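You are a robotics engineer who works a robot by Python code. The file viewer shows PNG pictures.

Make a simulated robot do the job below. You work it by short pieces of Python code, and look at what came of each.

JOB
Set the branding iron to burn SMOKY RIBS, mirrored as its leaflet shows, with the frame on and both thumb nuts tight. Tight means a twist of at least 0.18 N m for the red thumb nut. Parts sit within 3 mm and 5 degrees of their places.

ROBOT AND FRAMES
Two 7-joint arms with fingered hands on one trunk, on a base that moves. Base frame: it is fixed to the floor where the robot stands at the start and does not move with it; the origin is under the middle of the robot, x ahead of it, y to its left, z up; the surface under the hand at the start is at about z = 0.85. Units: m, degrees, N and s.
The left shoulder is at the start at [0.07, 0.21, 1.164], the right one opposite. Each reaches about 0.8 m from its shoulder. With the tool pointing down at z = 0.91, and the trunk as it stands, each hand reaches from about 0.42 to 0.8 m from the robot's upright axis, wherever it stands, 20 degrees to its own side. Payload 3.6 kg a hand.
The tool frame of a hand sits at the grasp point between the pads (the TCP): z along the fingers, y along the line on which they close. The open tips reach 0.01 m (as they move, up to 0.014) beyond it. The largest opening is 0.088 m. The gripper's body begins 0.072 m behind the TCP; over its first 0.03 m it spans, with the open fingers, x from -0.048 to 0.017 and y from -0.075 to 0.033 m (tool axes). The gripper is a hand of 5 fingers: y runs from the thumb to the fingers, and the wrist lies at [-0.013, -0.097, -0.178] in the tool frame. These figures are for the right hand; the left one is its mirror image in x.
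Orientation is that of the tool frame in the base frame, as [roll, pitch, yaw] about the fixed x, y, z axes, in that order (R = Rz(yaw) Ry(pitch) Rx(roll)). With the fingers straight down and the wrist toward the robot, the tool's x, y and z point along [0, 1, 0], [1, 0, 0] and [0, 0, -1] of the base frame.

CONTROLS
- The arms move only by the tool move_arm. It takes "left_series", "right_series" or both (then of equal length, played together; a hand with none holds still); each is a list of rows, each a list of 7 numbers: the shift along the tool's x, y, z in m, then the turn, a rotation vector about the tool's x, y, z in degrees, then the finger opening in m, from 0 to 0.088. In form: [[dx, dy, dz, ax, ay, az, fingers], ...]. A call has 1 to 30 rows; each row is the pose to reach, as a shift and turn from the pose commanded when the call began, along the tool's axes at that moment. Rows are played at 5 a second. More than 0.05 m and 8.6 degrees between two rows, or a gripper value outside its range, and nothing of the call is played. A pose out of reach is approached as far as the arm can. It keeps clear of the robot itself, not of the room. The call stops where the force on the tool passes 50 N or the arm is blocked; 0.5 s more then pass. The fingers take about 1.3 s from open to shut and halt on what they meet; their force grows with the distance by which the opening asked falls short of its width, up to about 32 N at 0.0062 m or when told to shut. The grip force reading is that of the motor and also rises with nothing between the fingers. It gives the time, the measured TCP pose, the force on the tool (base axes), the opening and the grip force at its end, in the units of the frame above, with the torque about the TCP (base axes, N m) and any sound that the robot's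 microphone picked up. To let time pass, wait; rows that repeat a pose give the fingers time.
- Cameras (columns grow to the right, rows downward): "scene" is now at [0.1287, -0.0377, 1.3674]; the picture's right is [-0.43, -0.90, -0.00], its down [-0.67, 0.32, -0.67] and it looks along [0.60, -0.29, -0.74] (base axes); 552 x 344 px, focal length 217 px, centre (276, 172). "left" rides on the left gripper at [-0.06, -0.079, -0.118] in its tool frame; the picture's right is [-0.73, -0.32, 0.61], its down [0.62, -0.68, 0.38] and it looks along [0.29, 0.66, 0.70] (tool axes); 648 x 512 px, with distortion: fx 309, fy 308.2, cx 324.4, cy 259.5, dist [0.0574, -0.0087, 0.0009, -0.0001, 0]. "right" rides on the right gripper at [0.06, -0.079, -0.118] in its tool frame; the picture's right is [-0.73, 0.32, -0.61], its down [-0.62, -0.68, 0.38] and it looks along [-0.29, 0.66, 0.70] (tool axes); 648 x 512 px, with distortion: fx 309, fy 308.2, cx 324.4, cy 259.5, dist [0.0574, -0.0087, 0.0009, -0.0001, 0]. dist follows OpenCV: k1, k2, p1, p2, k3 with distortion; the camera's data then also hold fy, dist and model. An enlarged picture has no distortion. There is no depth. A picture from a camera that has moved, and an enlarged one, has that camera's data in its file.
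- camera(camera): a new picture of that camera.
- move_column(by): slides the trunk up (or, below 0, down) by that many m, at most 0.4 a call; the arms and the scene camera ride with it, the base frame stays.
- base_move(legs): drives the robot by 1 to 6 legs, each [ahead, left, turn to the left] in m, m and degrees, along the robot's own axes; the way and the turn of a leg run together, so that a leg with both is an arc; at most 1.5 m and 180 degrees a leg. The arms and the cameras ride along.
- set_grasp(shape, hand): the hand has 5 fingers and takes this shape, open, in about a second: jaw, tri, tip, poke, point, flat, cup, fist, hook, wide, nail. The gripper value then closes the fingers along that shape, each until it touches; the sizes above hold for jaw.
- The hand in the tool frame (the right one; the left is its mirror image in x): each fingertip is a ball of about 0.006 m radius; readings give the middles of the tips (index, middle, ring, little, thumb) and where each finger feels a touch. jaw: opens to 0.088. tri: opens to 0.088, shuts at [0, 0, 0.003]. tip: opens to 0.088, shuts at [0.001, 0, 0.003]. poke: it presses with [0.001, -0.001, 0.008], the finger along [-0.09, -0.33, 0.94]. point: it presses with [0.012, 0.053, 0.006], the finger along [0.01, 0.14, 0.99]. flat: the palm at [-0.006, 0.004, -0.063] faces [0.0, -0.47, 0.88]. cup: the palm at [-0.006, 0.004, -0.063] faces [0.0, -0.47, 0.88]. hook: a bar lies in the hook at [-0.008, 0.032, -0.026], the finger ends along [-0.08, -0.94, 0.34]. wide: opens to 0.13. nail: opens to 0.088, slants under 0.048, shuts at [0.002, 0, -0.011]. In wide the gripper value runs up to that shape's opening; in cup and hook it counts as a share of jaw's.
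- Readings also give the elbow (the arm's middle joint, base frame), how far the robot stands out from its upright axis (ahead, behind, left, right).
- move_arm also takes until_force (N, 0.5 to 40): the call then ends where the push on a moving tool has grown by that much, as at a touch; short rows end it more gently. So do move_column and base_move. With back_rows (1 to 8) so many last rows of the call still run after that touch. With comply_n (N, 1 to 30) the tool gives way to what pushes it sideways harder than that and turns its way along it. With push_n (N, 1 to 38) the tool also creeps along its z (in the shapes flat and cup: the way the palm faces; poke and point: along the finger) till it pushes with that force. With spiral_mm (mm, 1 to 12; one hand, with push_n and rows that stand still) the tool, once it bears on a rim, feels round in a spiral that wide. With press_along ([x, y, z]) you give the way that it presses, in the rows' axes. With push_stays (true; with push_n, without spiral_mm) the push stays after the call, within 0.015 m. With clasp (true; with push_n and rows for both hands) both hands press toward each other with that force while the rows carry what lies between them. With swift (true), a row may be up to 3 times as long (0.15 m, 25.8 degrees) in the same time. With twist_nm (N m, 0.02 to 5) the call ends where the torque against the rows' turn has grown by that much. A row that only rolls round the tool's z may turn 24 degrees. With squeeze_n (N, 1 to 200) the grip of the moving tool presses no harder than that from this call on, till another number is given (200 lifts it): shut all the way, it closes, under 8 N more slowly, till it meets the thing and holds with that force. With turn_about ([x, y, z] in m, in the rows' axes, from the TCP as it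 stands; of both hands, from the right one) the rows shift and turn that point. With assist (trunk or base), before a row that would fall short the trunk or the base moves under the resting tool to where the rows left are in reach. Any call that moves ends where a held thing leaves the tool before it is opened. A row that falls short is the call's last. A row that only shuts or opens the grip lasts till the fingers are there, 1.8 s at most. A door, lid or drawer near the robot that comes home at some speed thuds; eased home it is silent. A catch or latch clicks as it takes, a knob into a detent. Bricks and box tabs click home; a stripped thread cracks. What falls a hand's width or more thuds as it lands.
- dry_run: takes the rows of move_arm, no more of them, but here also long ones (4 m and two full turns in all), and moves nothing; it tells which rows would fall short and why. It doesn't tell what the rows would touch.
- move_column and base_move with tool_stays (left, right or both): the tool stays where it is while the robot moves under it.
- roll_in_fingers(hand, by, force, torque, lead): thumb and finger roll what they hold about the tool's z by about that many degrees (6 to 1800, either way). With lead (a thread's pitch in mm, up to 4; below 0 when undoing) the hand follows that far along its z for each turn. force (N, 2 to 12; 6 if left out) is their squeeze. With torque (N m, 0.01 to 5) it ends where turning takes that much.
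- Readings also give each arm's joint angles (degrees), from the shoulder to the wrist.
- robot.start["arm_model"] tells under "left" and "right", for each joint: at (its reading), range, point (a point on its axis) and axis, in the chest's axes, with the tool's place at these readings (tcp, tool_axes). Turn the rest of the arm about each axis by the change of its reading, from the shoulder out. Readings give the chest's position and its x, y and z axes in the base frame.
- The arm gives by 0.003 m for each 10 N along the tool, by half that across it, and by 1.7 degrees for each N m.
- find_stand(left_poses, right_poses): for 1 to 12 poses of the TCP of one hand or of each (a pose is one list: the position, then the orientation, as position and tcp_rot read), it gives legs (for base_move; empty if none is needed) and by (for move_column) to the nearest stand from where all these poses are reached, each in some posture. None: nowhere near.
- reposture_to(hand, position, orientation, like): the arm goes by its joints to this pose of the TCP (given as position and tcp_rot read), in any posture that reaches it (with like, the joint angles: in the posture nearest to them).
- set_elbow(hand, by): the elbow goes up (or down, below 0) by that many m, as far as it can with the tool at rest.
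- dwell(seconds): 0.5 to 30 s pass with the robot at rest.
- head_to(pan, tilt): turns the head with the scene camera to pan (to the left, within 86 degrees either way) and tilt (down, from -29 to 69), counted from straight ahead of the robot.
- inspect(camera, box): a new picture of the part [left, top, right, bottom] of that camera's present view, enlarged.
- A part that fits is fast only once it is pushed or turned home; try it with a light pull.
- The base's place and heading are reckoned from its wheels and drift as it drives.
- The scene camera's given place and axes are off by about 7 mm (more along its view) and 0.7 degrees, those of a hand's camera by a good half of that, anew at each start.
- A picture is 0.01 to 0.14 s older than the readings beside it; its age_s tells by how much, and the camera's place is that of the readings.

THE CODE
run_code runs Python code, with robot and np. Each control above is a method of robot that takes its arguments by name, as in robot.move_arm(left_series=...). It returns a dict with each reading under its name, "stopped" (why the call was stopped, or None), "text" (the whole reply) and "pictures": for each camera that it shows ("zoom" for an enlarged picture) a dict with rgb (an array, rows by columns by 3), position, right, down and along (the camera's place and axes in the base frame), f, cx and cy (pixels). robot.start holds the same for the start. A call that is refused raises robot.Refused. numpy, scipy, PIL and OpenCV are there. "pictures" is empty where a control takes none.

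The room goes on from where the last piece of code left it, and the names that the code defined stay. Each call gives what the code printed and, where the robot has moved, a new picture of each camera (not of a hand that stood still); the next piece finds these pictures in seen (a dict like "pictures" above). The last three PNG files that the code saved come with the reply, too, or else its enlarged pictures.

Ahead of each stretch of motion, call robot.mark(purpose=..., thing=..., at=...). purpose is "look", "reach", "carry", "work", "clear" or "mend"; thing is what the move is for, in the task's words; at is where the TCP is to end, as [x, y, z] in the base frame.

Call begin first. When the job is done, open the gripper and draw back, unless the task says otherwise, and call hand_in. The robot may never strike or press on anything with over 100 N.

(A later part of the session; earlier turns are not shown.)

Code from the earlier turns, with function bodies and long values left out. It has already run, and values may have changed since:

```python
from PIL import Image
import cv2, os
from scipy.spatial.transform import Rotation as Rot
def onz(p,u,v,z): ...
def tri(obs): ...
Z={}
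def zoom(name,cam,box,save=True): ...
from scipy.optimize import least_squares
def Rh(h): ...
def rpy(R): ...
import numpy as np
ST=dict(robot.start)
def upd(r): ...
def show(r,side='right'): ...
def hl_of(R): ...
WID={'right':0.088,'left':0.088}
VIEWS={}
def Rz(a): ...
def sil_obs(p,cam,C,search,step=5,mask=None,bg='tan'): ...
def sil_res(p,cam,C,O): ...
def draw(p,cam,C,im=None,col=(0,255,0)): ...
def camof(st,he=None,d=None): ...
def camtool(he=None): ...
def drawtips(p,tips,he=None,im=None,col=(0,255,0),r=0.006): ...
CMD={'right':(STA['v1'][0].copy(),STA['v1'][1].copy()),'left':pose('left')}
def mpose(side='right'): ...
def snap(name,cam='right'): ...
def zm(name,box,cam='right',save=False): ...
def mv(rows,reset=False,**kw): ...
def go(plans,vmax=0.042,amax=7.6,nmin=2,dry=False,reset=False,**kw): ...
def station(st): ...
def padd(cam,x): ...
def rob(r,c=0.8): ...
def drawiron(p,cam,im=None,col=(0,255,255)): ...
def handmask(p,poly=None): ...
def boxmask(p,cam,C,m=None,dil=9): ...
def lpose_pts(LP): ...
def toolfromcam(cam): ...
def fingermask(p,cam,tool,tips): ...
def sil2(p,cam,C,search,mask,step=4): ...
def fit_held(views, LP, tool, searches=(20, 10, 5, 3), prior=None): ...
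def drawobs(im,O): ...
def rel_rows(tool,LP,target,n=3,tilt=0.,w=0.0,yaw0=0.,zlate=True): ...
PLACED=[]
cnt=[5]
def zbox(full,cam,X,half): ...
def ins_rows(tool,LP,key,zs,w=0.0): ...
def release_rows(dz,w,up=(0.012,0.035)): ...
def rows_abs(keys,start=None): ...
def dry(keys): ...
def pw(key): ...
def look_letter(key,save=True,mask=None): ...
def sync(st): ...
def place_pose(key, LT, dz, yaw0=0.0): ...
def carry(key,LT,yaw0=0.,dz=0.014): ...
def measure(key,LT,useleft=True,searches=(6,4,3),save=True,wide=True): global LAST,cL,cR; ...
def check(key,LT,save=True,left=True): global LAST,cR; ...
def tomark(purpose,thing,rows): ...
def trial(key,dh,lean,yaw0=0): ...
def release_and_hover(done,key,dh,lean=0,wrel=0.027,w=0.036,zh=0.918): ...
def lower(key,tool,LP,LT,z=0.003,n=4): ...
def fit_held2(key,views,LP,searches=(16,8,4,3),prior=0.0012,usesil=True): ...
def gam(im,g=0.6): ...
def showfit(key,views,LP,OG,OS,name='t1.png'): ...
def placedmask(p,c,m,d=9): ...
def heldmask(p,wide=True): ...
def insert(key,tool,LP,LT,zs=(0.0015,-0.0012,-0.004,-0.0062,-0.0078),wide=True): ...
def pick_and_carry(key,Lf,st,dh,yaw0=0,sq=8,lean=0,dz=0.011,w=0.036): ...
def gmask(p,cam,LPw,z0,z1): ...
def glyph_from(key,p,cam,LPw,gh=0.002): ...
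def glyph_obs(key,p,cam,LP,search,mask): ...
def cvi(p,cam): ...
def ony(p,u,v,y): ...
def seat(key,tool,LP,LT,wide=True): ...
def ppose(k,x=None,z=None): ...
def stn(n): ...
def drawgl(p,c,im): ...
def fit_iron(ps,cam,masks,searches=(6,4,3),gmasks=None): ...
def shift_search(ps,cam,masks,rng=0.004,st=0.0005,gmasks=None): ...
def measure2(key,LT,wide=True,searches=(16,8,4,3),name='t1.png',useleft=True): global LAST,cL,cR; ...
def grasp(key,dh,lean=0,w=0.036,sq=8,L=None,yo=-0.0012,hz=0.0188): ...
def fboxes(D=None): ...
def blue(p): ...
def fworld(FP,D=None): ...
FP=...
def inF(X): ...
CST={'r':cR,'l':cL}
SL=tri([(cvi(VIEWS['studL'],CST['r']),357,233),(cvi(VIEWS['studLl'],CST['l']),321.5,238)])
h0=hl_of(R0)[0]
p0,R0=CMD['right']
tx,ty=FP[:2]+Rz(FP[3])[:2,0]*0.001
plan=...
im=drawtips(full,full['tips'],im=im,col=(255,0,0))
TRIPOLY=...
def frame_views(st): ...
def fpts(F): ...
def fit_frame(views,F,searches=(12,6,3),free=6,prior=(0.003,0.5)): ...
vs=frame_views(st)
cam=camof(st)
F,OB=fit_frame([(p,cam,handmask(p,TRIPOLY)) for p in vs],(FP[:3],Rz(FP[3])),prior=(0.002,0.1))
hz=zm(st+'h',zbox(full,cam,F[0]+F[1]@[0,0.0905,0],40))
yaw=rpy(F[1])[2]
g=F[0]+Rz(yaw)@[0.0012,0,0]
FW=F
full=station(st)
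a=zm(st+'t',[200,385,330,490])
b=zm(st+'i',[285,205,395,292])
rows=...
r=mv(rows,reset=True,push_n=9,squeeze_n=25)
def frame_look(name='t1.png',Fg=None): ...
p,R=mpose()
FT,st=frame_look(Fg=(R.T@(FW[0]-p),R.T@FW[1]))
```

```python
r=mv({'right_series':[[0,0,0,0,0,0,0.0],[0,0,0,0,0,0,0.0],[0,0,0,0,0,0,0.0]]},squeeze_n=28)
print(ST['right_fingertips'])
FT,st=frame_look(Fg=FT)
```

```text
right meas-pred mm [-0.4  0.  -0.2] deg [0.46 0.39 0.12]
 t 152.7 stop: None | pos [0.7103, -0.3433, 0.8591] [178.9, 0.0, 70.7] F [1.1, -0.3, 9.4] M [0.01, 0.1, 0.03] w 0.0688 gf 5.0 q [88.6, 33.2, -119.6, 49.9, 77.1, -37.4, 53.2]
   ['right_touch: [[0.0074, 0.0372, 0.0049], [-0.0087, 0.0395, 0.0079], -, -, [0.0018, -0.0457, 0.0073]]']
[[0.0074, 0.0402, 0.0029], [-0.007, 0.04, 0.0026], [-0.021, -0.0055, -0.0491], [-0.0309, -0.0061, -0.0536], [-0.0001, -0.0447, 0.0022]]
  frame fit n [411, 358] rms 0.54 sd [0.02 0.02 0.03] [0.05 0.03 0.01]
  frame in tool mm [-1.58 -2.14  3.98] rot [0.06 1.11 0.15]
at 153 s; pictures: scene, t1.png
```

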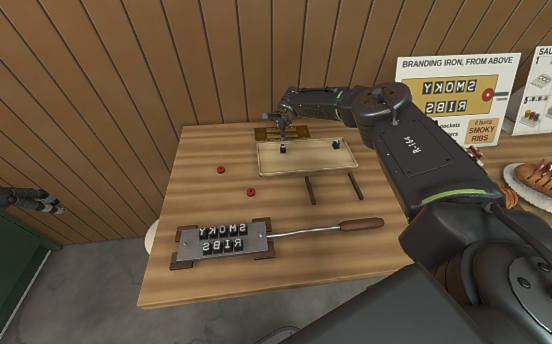

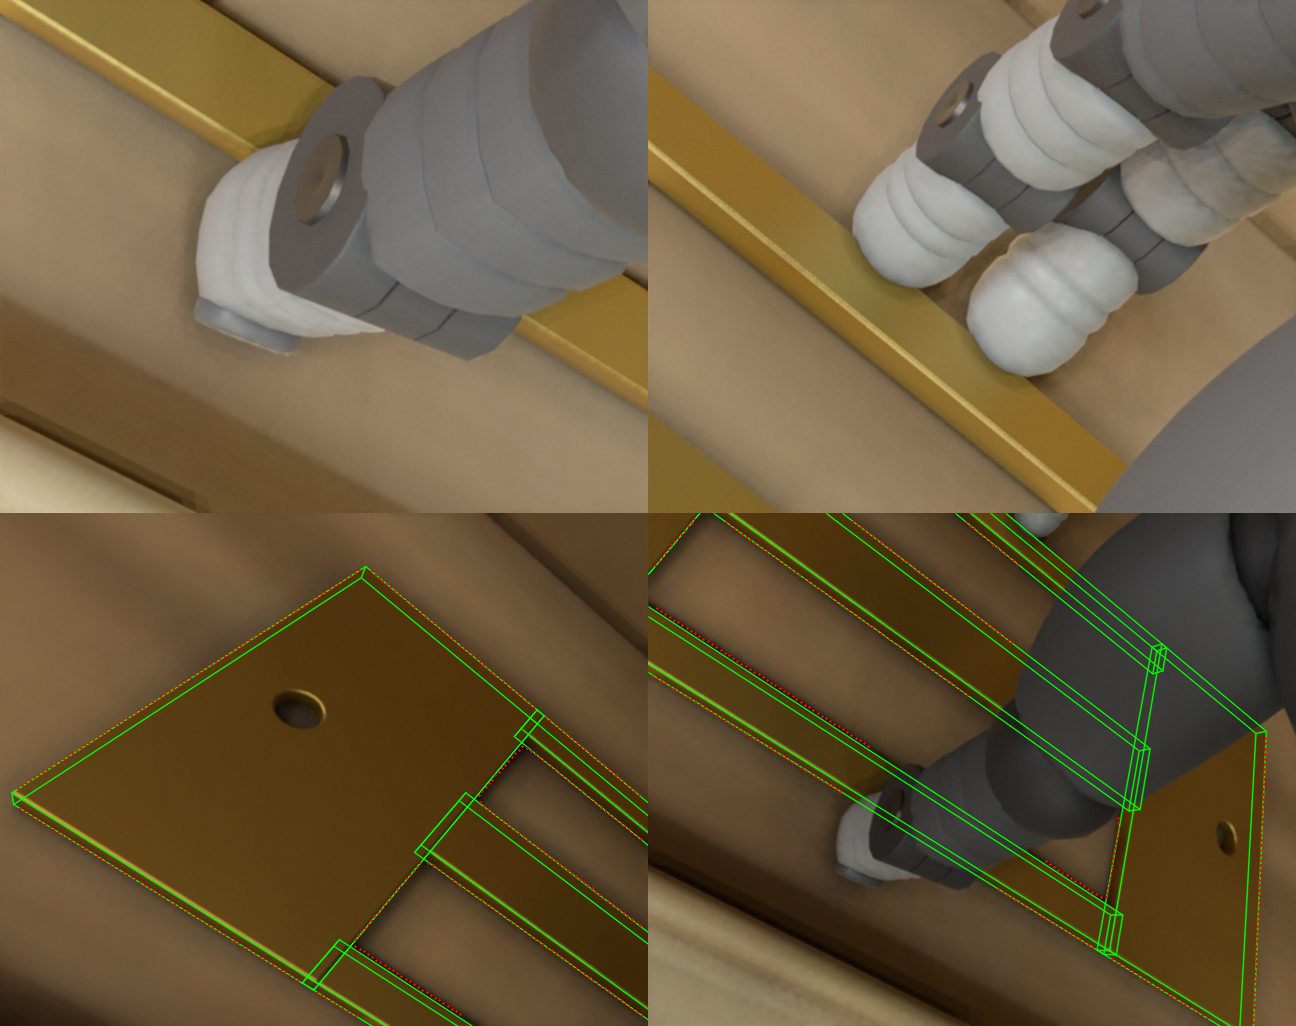

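```python
robot.mark(purpose='carry',thing='frame',at=[0.7105,-0.3435,0.866])
r=mv({'right_series':[[0,0,-z,0,0,0,0.0] for z in (0.001,0.002,0.0025,0.003,0.003,0.004,0.006,0.008,0.010,0.010,0.010)]},reset=True)
print(ST['right_fingertips'])
FT,st=frame_look(Fg=FT)
```

```text
right meas-pred mm [-0.9 -0.7 -5.3] deg [0.36 0.26 0.06]
 t 155.9 stop: stopped in row 11 (right hand): the held thing left the tool; the commanded pose is now the measured one | pos [0.7094, -0.3439, 0.8639] [179.0, -0.1, 70.7] F [-2.3, 0.5, 0.3] M [0.01, 0.05, -0.03] w 0.0377 gf 14.2 q [89.6, 34.0, -119.5, 51.6, 76.4, -38.3, 54.1]
   ['stopped in row 11 (right hand): the held thing left the tool; the commanded pose is now the measured one', 'right_touch: [-, -, -, -, [-0.0032, -0.0252, 0.0101]]']
[[0.0066, 0.0264, 0.0038], [-0.0075, 0.0298, 0.0035], [-0.0213, -0.0054, -0.0514], [-0.0293, -0.0058, -0.0557], [-0.0001, -0.0226, 0.0034]]
  frame fit n [126, 52] rms 0.48 sd [0.05 0.16 0.16] [0.36 0.1  0.11]
  frame in tool mm [-0.49 -1.35  5.79] rot [-1.59 -1.38 -0.14]
at 157 s; pictures: scene, right, t1.png
```

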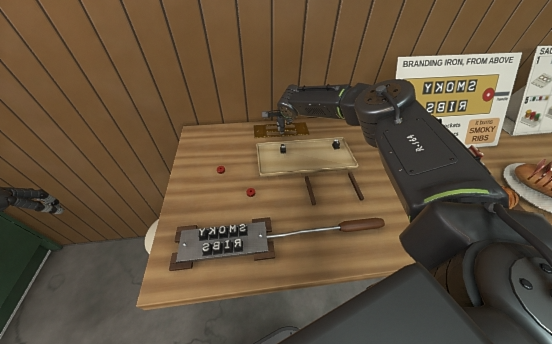

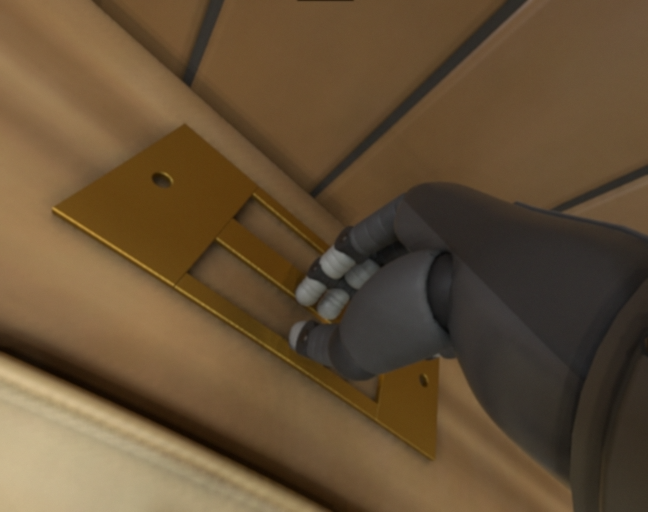

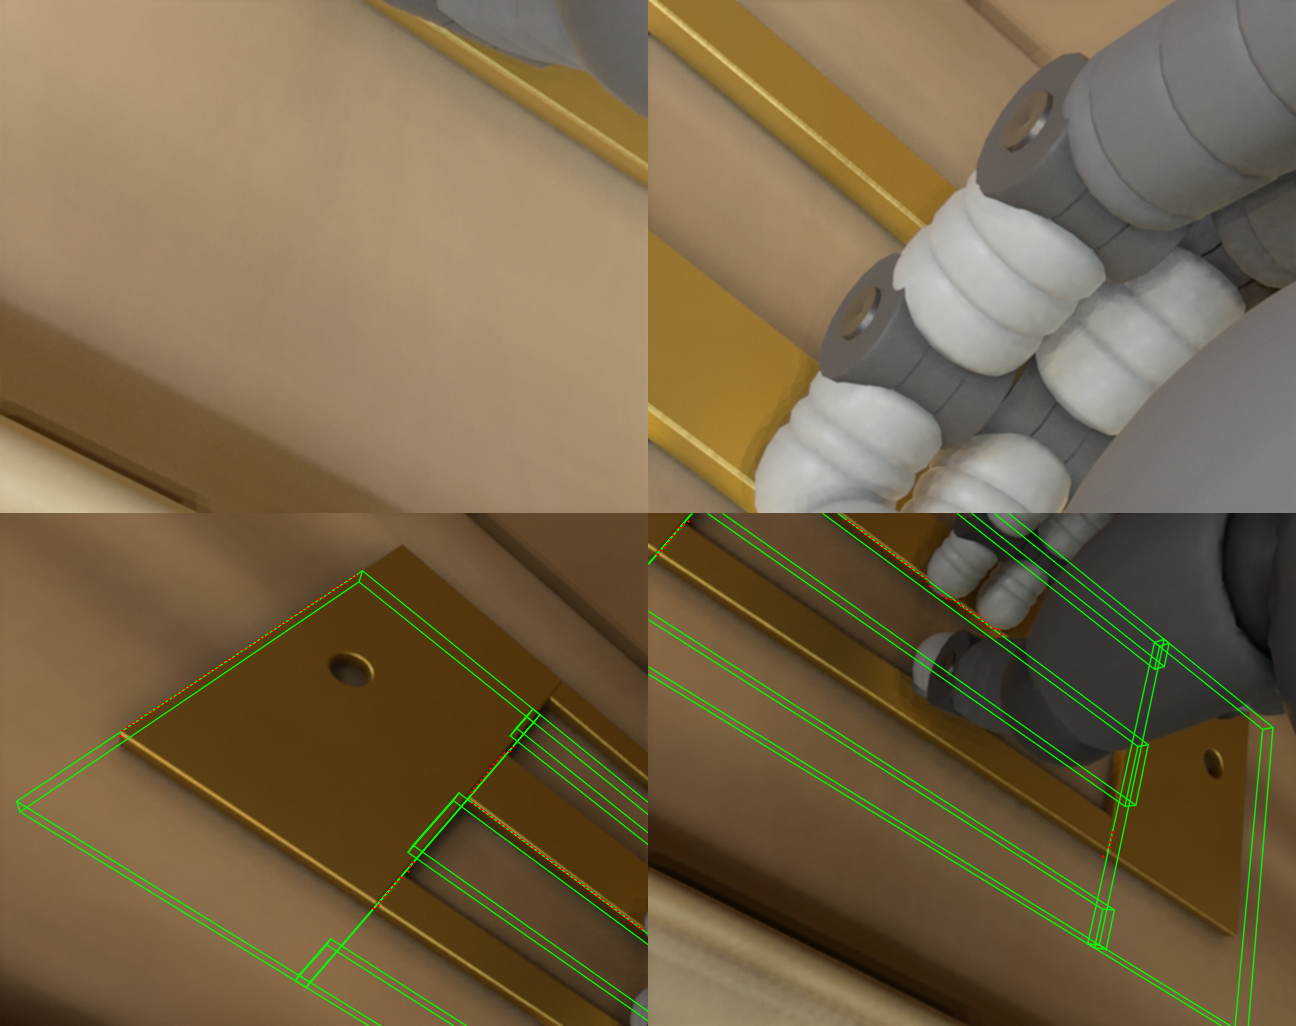

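```python
p0=CMD['right'][0];WID['right']=0.02
robot.mark(purpose='mend',thing='frame: new grip with the nails',at=[float(p0[0]),float(p0[1]),0.885])
go([(0.4,p0[0],p0[1],0.873,None,0,0.03),(1,None,None,0.886,-19.3,0,0.05)],vmax=0.015)
r=upd(robot.set_grasp(shape='nail',hand='right'));show(r);WID['right']=0.088
cnt[0]+=1;st='w%d'%cnt[0];full=station(st);cam=camof(st);vs=[zm(st+'f1',[30,110,320,340]),zm(st+'f2',[170,260,460,490])]
Fg=(FW[0]+FW[1]@[0.017,0,0],FW[1])
best=None
for dx in np.arange(0.010,0.026,0.003):
    F,OB=fit_frame([(p,cam,handmask(p,TRIPOLY)) for p in vs],(FW[0]+FW[1]@[dx,0,0],FW[1]),searches=(12,6,3),prior=(0.003,0.15))
    n=sum(len(o[2]) for o in OB)
    if best is None or n>best[0]: best=(n,F,OB)
n,F,OB=best;print(F[0],rpy(F[1]))
Image.fromarray(np.hstack([drawobs(draw(p,c,fpts(F)),O) for p,c,O in OB])).save('t1.png')
```

```text
right meas-pred mm [ 0.9 -0.4 -1.1] deg [-0.03  0.22  0.1 ]
 t 158.6 stop: None | pos [0.7103, -0.3443, 0.8849] [-179.8, 0.1, 70.8] F [0.0, 0.0, -0.3] M [-0.03, -0.01, -0.01] w 0.0478 gf 0.2 q [91.7, 34.9, -118.0, 52.6, 78.4, -41.6, 51.2]
t 159.5 stopped None | {'position': [0.7103, -0.3444, 0.8848], 'tcp_rot': [-179.8, 0.1, 70.8], 'ft_force': [1.0, -0.5, -0.5], 'moment': [-0.01, 0.03, -0.03], 'width': 0.0747, 'finger_force': 0.2, 'shape': 'nail', 'fingertips': [[0.0011, 0.049, 0.001], [-0.0073, -0.0021, -0.0382], [-0.0213, -0.0058, -0.046], [-0.032, -0.007, -0.0519], [0.0001, -0.0495, 0.0006]], 'joint angles': [91.7, 34.9, -118.0, 52.6, 78.4, -41.5, 51.2]}
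  frame fit n [164, 120] rms 0.32 sd [0.05 0.03 0.06] [0.06 0.06 0.05]
  frame fit n [451, 331] rms 0.51 sd [0.04 0.03 0.05] [0.05 0.05 0.02]
  frame fit n [451, 331] rms 0.51 sd [0.04 0.03 0.05] [0.05 0.05 0.02]
  frame fit n [451, 331] rms 0.51 sd [0.04 0.03 0.05] [0.05 0.05 0.02]
  frame fit n [329, 294] rms 1.09 sd [0.05 0.03 0.07] [0.06 0.11 0.03]
  frame fit n [262, 203] rms 0.68 sd [0.1  0.06 0.17] [0.11 0.1  0.05]
[ 0.7262 -0.3499  0.855 ] [  0.1242  -0.0298 -18.3901]
at 160 s; pictures: scene, right, t1.png
```

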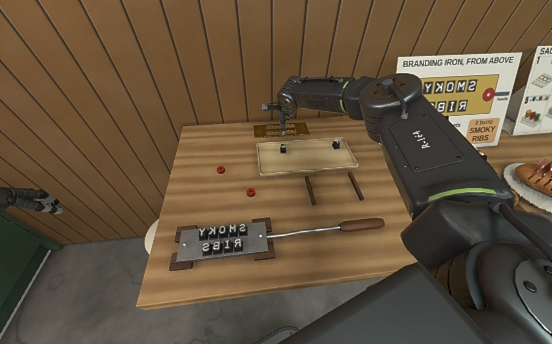

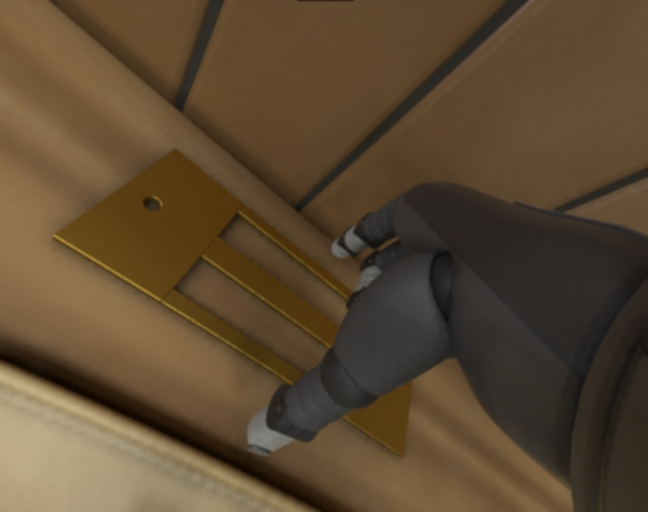

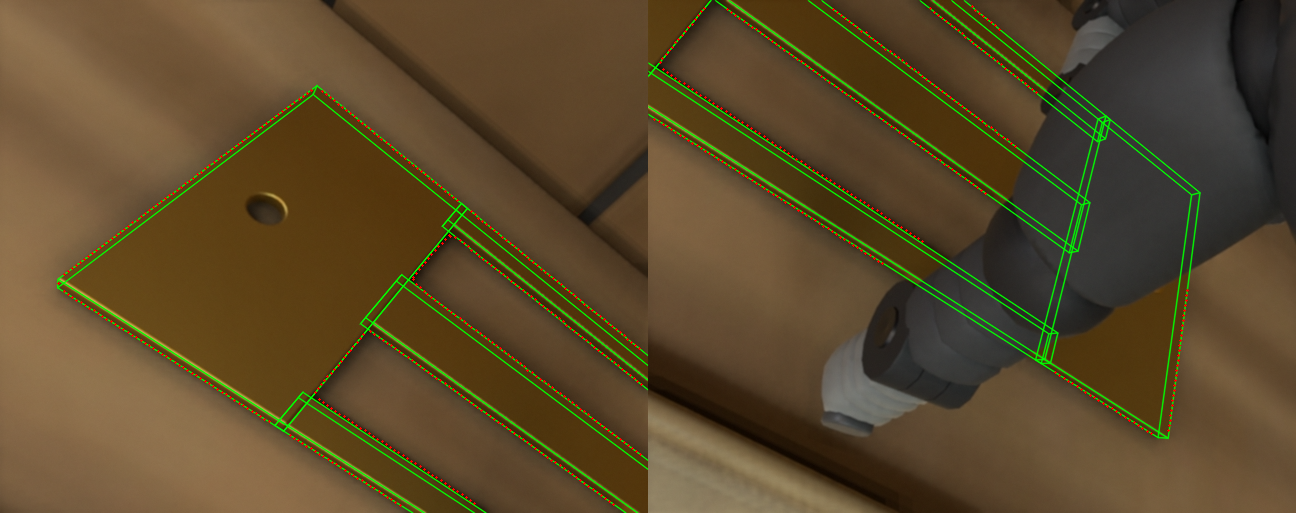

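```python
FW=F;sync(st);yaw=rpy(F[1])[2];g=F[0]-Rh(yaw)@[0.0012,0,0]
robot.mark(purpose='reach',thing='frame, by its middle bar',at=[float(g[0]),float(g[1]),0.848])
go([(0.6,g[0],g[1],0.878,yaw,0,0.034),(1,None,None,0.866,None,None,0.027)],vmax=0.015)
print(ST['right_fingertips'])
cnt[0]+=1;st='w%d'%cnt[0];full=station(st);cam=camof(st);a=zm(st+'m',[255,245,415,395]);vs=[zm(st+'f1',[0,130,290,360]),zm(st+'f2',[170,270,460,500])]
F,OB=fit_frame([(p,cam,handmask(p,np.array([(285,335),(310,290),(330,250),(355,228),(398,195),(420,175),(648,220),(648,512),(560,512),(450,365),(360,408),(310,400),(285,378)],float))) for p in vs],FW,searches=(12,6,3),prior=(0.003,0.15))
tool=toolfromcam(cam);print('frame in tool',tool[1].T@(F[0]-tool[0])*1000,rpy(F[1]),hl_of(tool[1]))
Image.fromarray(np.hstack([gam(a['rgb']),drawtips(a,full['tips'][[0,4]],im=draw(a,cam,fpts(F),gam(a['rgb'])),col=(255,0,0))])).save('t1.png')
```

```text
right meas-pred mm [ 1.3  0.7 -0.7] deg [-0.    0.32  0.19]
 t 161.7 stop: None | pos [0.7271, -0.3504, 0.8653] [-179.7, 0.1, 71.8] F [-0.2, -0.9, -0.2] M [0.0, 0.03, 0.02] w 0.0288 gf 9.5 q [85.6, 29.5, -113.3, 38.2, 85.1, -39.7, 38.5]
[[0.0017, 0.0193, -0.0113], [-0.0081, -0.0027, -0.041], [-0.0209, -0.0067, -0.0477], [-0.032, -0.007, -0.0519], [0.0009, -0.0215, -0.0115]]
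  frame fit n [454, 338] rms 0.63 sd [0.03 0.03 0.03] [0.05 0.04 0.02]
frame in tool [ 1.4644 -1.1372 11.4874] [  0.1326  -0.243  -18.5398] (np.float64(-18.304093117595933), np.float64(-0.05470297638197086))
at 162 s; pictures: scene, right, t1.png
```

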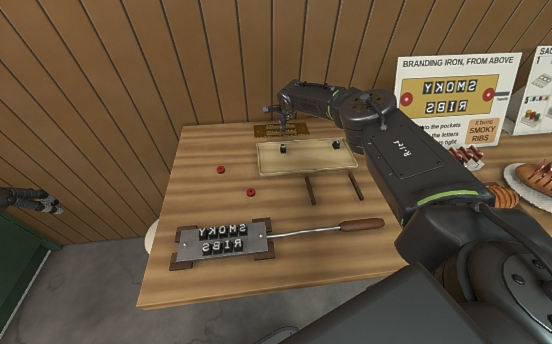

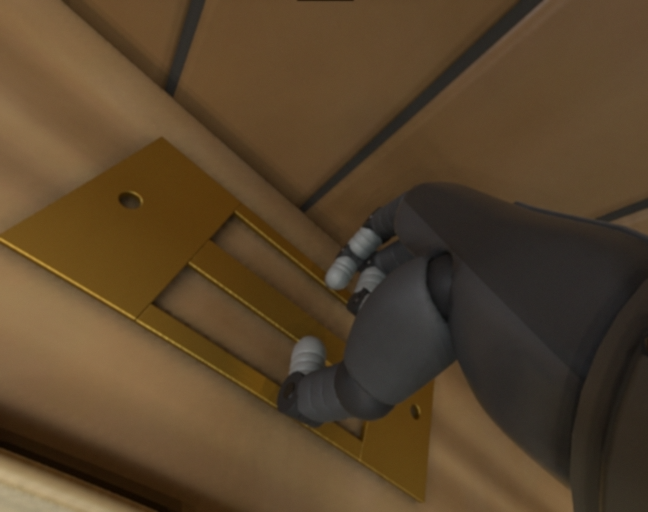

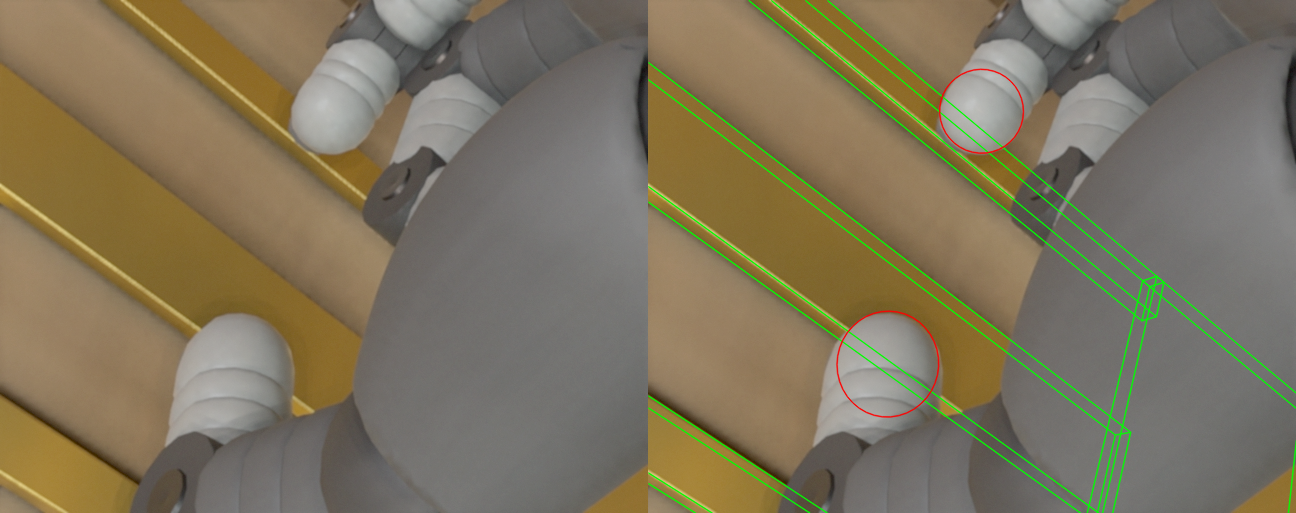

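```python
rows={'right_series':[[0,0,z,0,0,0,0.023] for z in (0.005,0.010,0.014,0.017,0.019,0.021,0.023,0.025)]}
r=mv(rows,until_force=3)
print(ST['right_fingertips'])
NAILPOLY=np.array([(275,380),(288,335),(305,290),(330,250),(355,228),(398,195),(420,175),(648,220),(648,512),(560,512),(450,365),(400,415),(310,430),(275,415)],float)
def nail_look(FT,name='t1.png',prior=(0.003,1.5),searches=(16,8,4,3)):
    cnt[0]+=1;st='w%d'%cnt[0];full=station(st);a=zm(st+'m',[255,245,415,395]);vs=[zm(st+'f1',[0,90,300,330]),zm(st+'f2',[170,250,470,490])];ct=camtool()
    FT,OB=fit_frame([(p,ct,handmask(p,NAILPOLY)) for p in vs],FT,searches=searches,prior=prior)
    tool=toolfromcam(camof(st));Fw=(tool[0]+tool[1]@FT[0],tool[1]@FT[1])
    print('  frame in tool mm',np.round(FT[0]*1000,2),'world',Fw[0],np.round(rpy(Fw[1]),2))
    Image.fromarray(np.vstack([np.hstack([gam(a['rgb']),draw(a,ct,fpts(FT),gam(a['rgb']))]),np.hstack([drawobs(draw(p,c,fpts(FT)),O) for p,c,O in OB])])).save(name)
    return FT,Fw,st
p,R=mpose();FT,Fw,st=nail_look((R.T@(F[0]-p),R.T@F[1]))
```

```text
right meas-pred mm [ 1.4 -0.9  4.2] deg [0.09 0.18 0.13]
 t 164.0 stop: stopped in row 8 (right hand): the force on the tool changed by as much as was asked; the commanded pose now lies on the row's line, as far along as the tool got | pos [0.7276, -0.3517, 0.845] [-179.7, 0.0, 71.8] F [1.0, -0.3, 0.9] M [0.0, -0.01, 0.02] w 0.0236 gf 0.1 q [82.4, 27.6, -111.8, 34.1, 85.5, -38.1, 36.6]
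   ["stopped in row 8 (right hand): the force on the tool changed by as much as was asked; the commanded pose now lies on the row's line, as far along as the tool got", 'right_touch: [[-0.0011, 0.0307, -0.015], -, -, -, -]']
[[0.0021, 0.0168, -0.0113], [-0.007, -0.0032, -0.0399], [-0.0214, -0.0066, -0.0459], [-0.032, -0.007, -0.0519], [0.0022, -0.0176, -0.0126]]
  frame fit n [421, 303] rms 0.61 sd [0.03 0.02 0.03] [0.05 0.03 0.02]
  frame in tool mm [ 1.22 -1.58 -8.9 ] world [ 0.7263 -0.35    0.8539] [  0.06  -0.23 -18.51]
at 164 s; pictures: scene, right, t1.png
```

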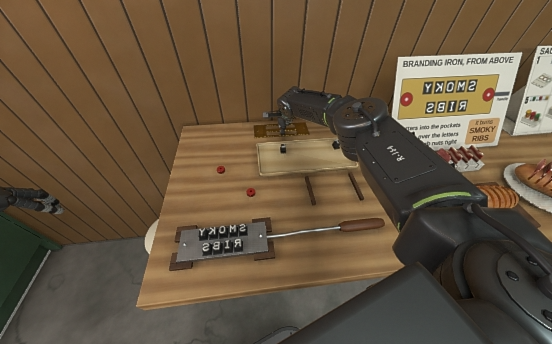

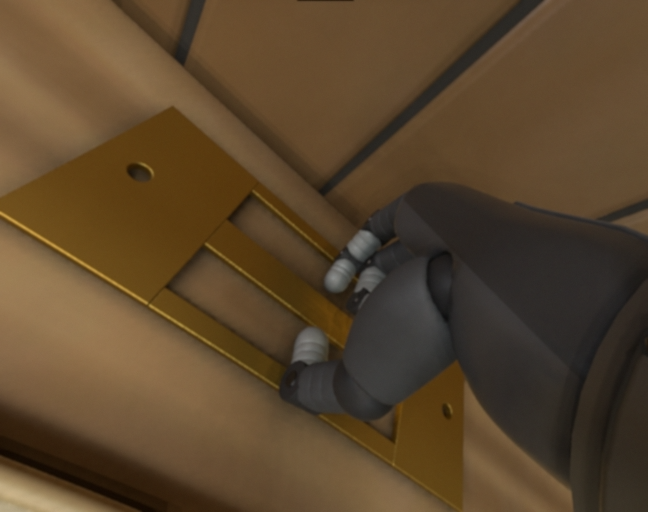

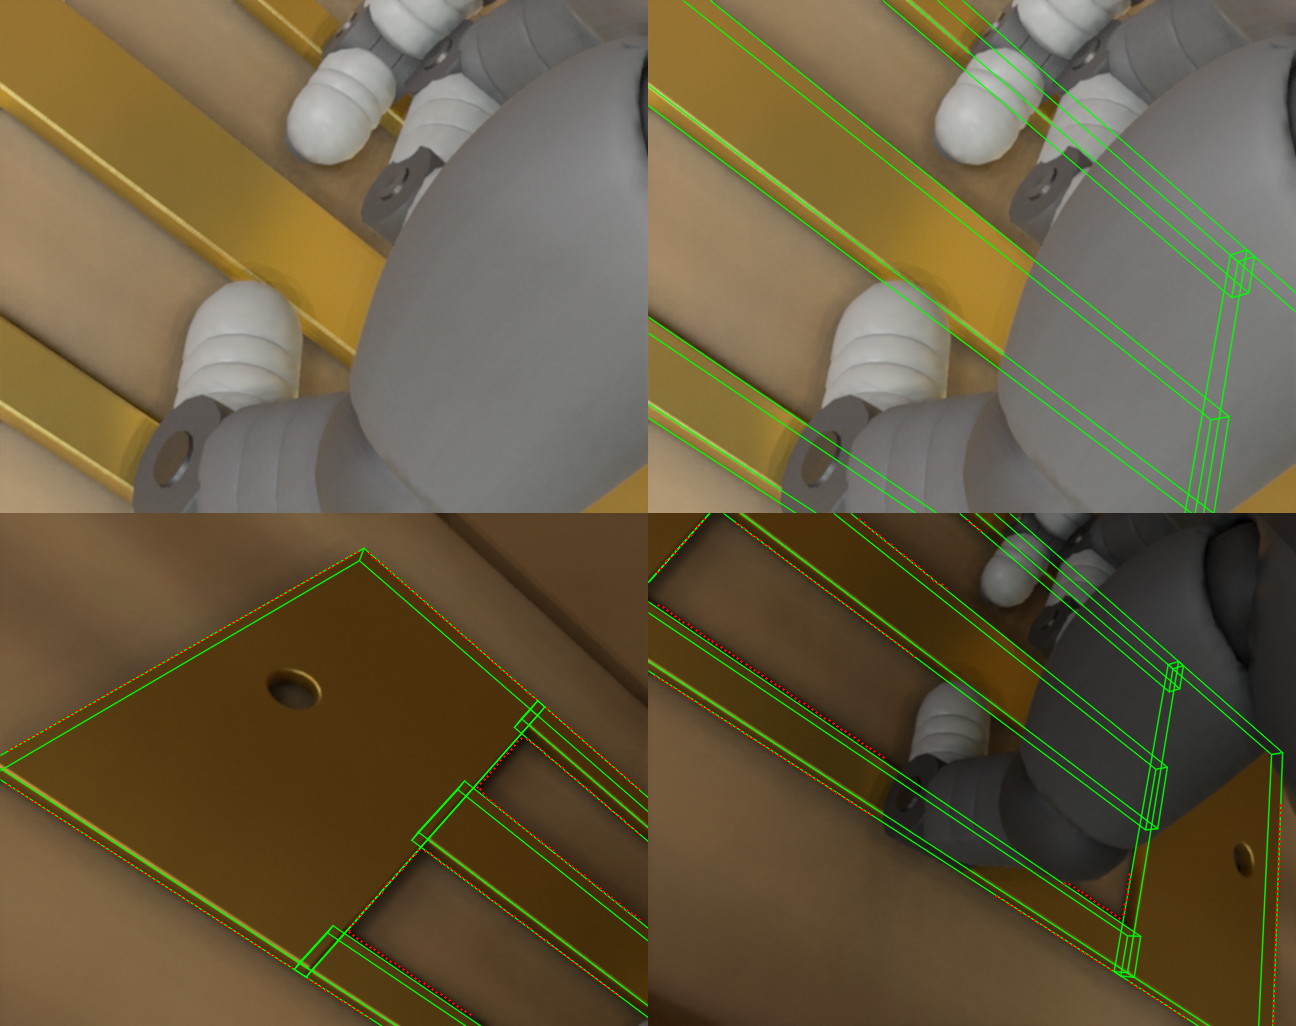

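```python
rows={'right_series':[[0,0,0,0,0,0,0.023],[0,0,0,0,0,0,0.023],[0,0,0,0,0,0,0.0],[0,0,0,0,0,0,0.0]]}
r=mv(rows,reset=True,push_n=3,squeeze_n=5)
print(ST['right_fingertips'])
FT,Fw,st=nail_look(FT)
```

```text
right meas-pred mm [ 0.1 -0.1 -0.4] deg [0.08 0.14 0.1 ]
 t 165.8 stop: None | pos [0.7277, -0.3518, 0.8446] [-179.7, 0.0, 71.8] F [2.3, -1.5, 3.3] M [-0.01, -0.03, 0.01] w 0.0115 gf 5.4 q [82.2, 27.5, -111.6, 33.7, 85.5, -38.0, 36.4]
   ['right_touch: [[0.0015, 0.0067, -0.0065], -, -, -, [0.0003, -0.009, -0.008]]']
[[0.0031, 0.0111, -0.0107], [-0.0065, -0.0025, -0.0449], [-0.0204, -0.0058, -0.0501], [-0.0298, -0.0068, -0.0548], [0.0026, -0.014, -0.0119]]
  frame fit n [422, 304] rms 0.62 sd [0.03 0.02 0.03] [0.05 0.03 0.02]
  frame in tool mm [ 1.37 -1.99 -9.33] world [ 0.7261 -0.3498  0.8539] [  0.04  -0.18 -18.51]
at 166 s; pictures: scene, right, t1.png
```

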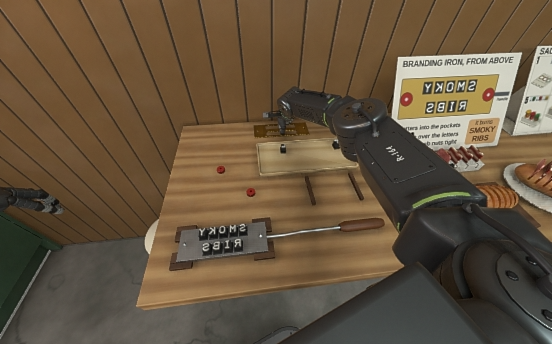

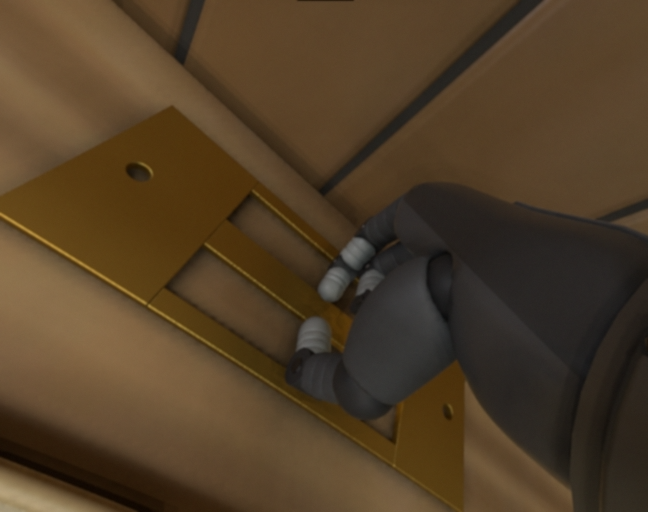

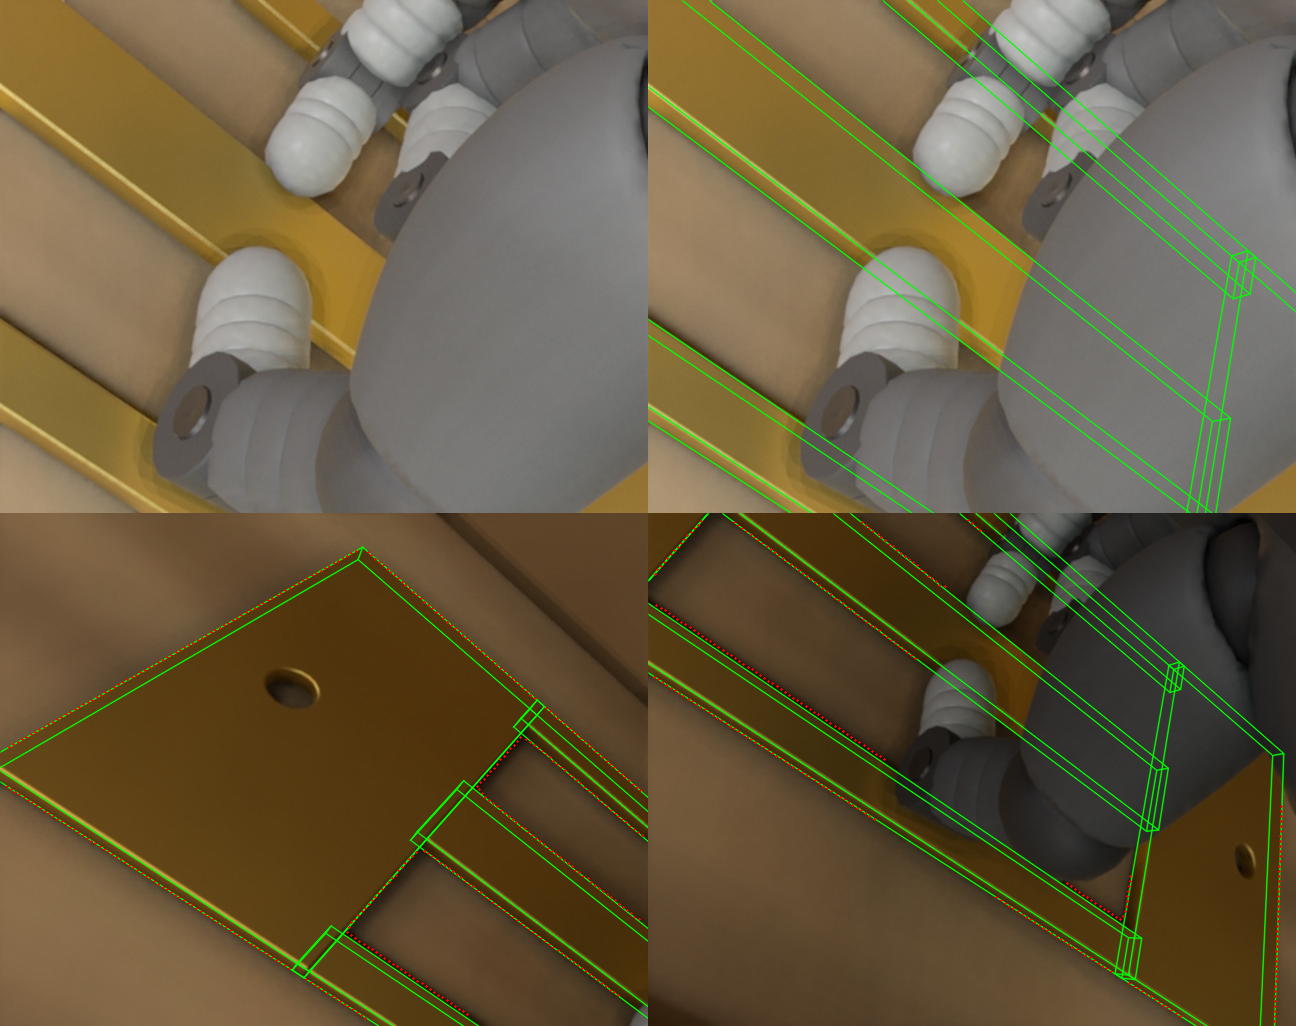

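```python
robot.mark(purpose='carry',thing='frame',at=[0.727,-0.351,0.856])
r=mv({'right_series':[[0,0,-z,0,0,0,0.0] for z in (0,0,0,0.002,0.005,0.009,0.012,0.012,0.012)]},squeeze_n=12)
print(ST['right_fingertips'])
FT,Fw,st=nail_look(FT,prior=(0.003,3),searches=(24,12,6,3))
```

```text
right meas-pred mm [-0.9  2.  -1.8] deg [-0.03  0.15  0.08]
 t 168.0 stop: None | pos [0.7268, -0.3498, 0.8548] [-179.7, 0.1, 71.8] F [0.5, -0.9, -2.9] M [0.0, -0.01, 0.0] w 0.0082 gf 12.2 q [83.9, 29.0, -112.0, 37.0, 84.1, -39.0, 38.4]
   ['right_touch: [[-0.001, 0.006, -0.0053], -, -, -, [-0.0004, -0.0096, -0.0044]]']
[[0.0029, 0.009, -0.01], [-0.0061, -0.0013, -0.0493], [-0.021, -0.0035, -0.0553], [-0.0308, -0.0038, -0.059], [0.0021, -0.0143, -0.0102]]
  frame fit n [408, 304] rms 0.90 sd [0.03 0.03 0.04] [0.07 0.03 0.02]
  frame in tool mm [ 1.64 -2.52 -6.48] world [ 0.7251 -0.3483  0.8622] [ -2.63  -3.88 -17.97]
at 168 s; pictures: scene, right, t1.png
```

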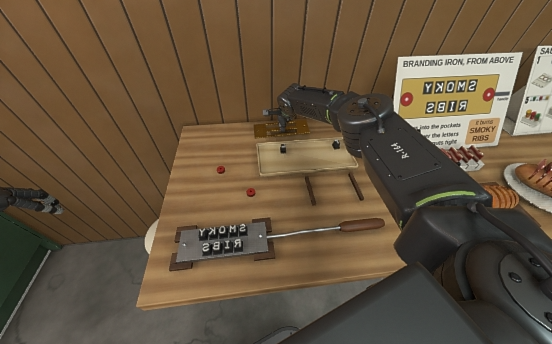

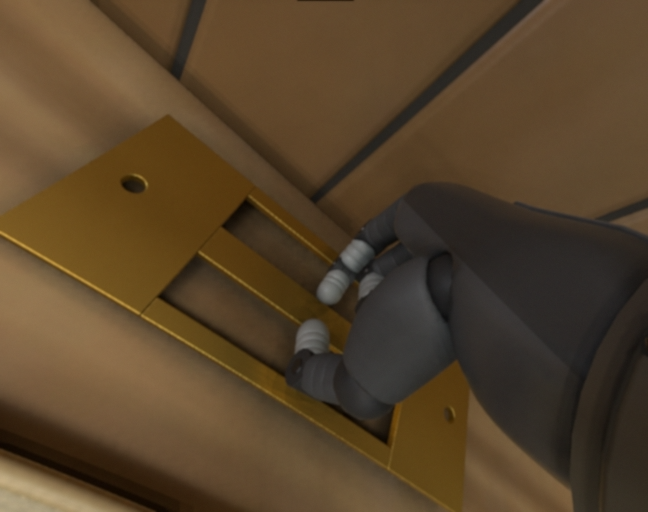

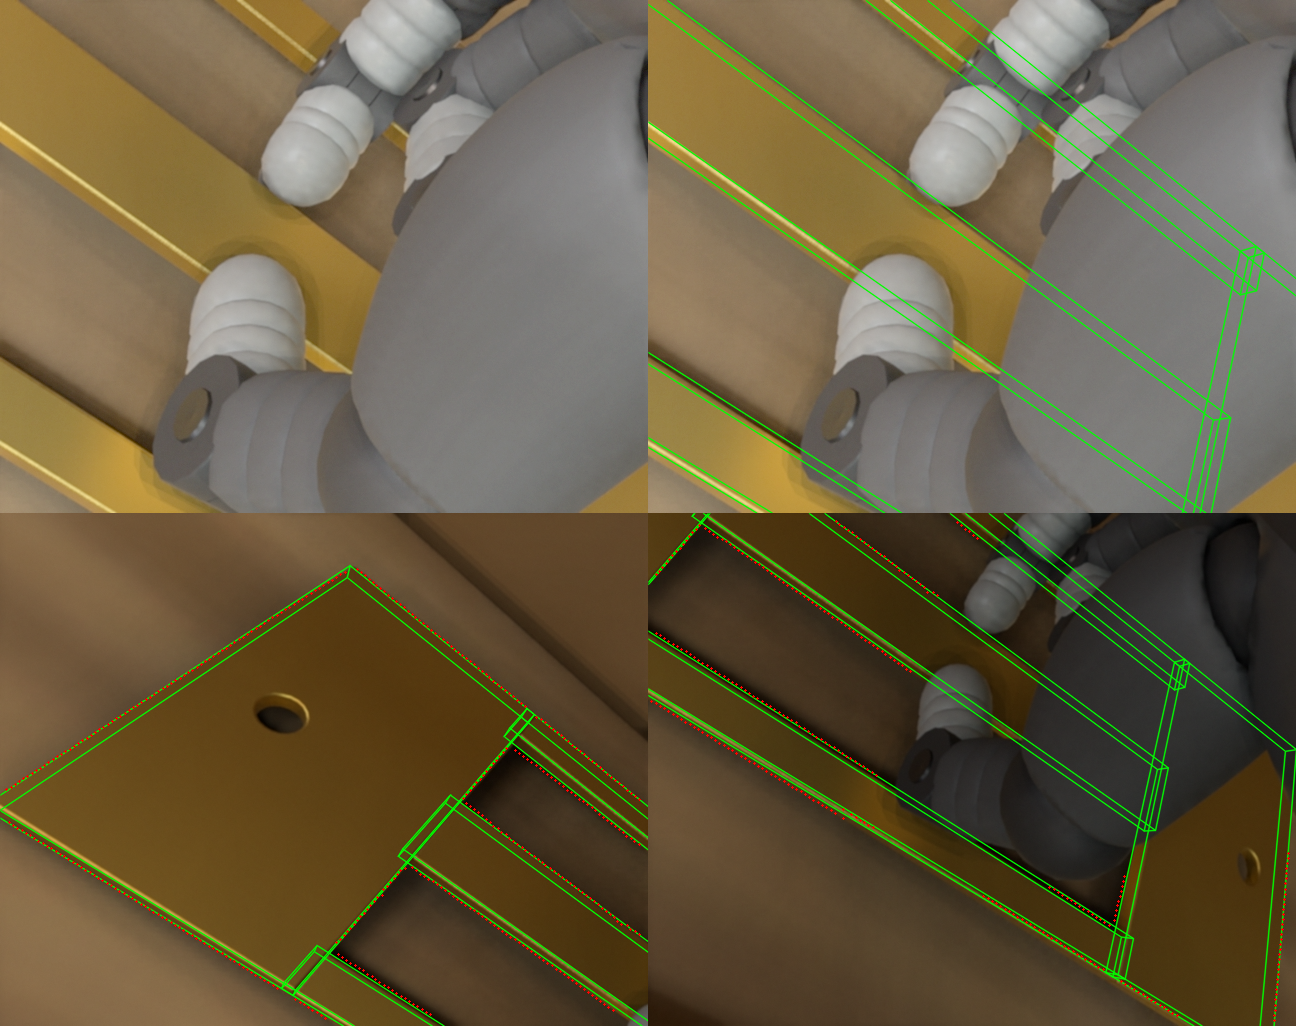

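```python
robot.mark(purpose='carry',thing='frame',at=[0.727,-0.351,0.882])
r=mv({'right_series':[[0,0,-z,0,0,0,0.0] for z in (0.003,0.009,0.016,0.022,0.026)]})
print(ST['right_fingertips'])
FT0=FT;FT,Fw,st=nail_look(FT,prior=(0.003,3),searches=(24,12,6,3))
```

```text
right meas-pred mm [-1.6 -0.2  0.3] deg [-0.02  0.07  0.04]
 t 169.5 stop: None | pos [0.7258, -0.351, 0.882] [-179.7, 0.1, 71.8] F [0.8, -0.3, -2.3] M [-0.04, 0.0, -0.03] w 0.0082 gf 11.9 q [87.3, 31.1, -111.6, 41.2, 82.7, -42.0, 39.7]
   ['right_touch: [[-0.0011, 0.0062, -0.005], -, -, -, [-0.0011, -0.01, -0.0045]]']
[[0.0029, 0.009, -0.01], [-0.0061, -0.0013, -0.0493], [-0.021, -0.0035, -0.0553], [-0.0308, -0.0038, -0.059], [0.0021, -0.0143, -0.0102]]
  frame fit n [353, 272] rms 0.85 sd [0.05 0.06 0.14] [0.08 0.08 0.05]
  frame in tool mm [ 1.14 -3.03 -5.79] world [ 0.724  -0.349   0.8879] [-17.21  -3.66 -18.37]
at 169 s; pictures: scene, right, t1.png
```

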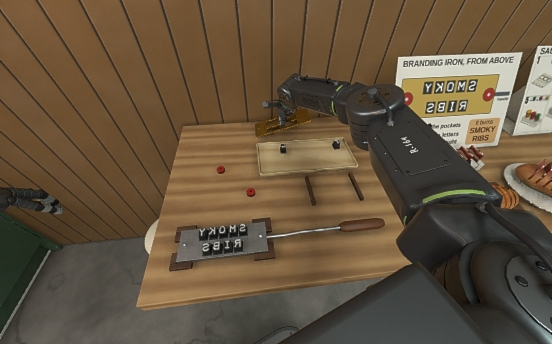

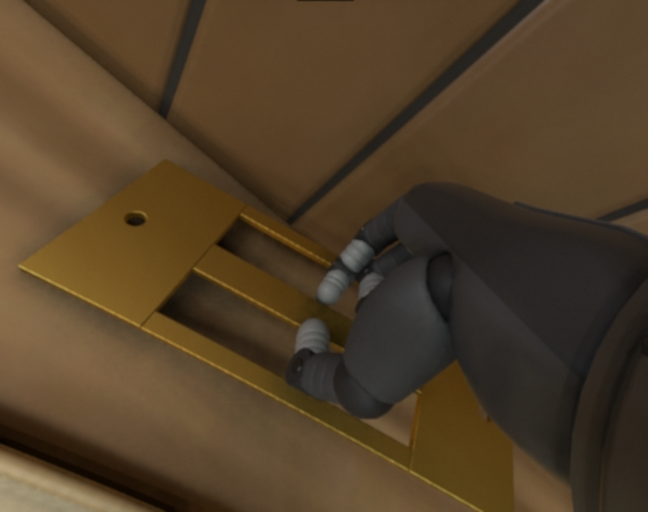

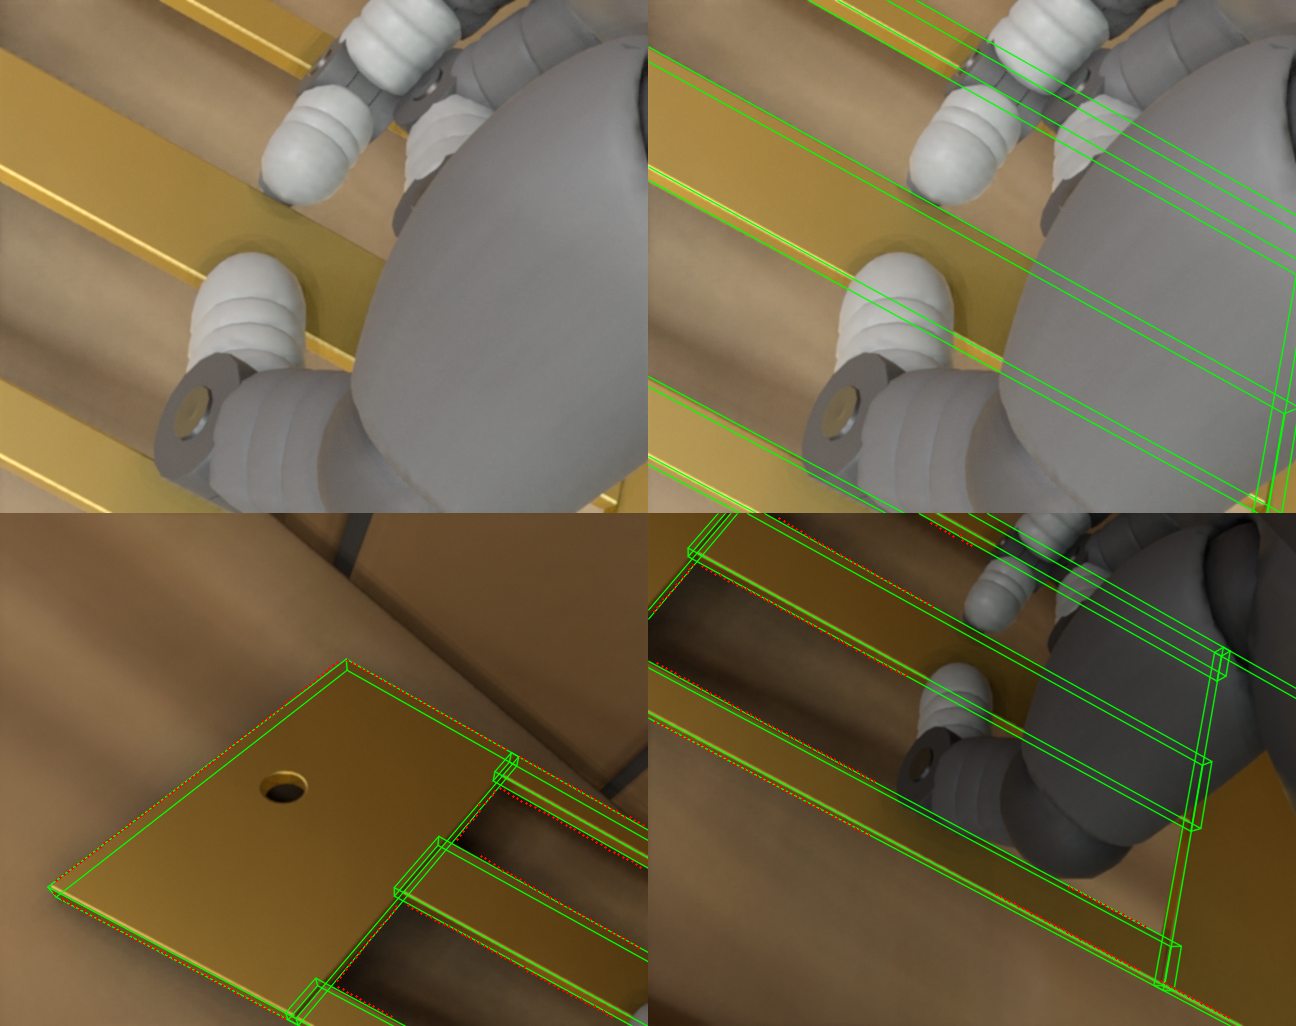

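```python
p0=CMD['right'][0];h0=hl_of(CMD['right'][1])[0]
for ln in (20,30,40,50):
    print(ln,end=' ');dry([(p0[0]-0.005,p0[1],p0[2],h0,ln,0.0),(p0[0]-0.01,p0[1],0.915,h0,ln,0),(0.40,-0.362,0.915,h0,ln,0),(0.40,-0.362,0.858,h0,ln,0)])
zoom('s8','scene',[245,95,335,152],False)
fl=snap('lf','left');zm('lfa',[290,0,390,100],'left')
Image.fromarray(np.hstack([cv2.resize(Z['s8']['rgb'],(823,513)),gam(VIEWS['lfa']['rgb'])])).save('t1.png')
```

```text
20 every row is in reach
30 every row is in reach
40 every row is in reach
50 every row is in reach
at 169 s; pictures: scene, t1.png
```

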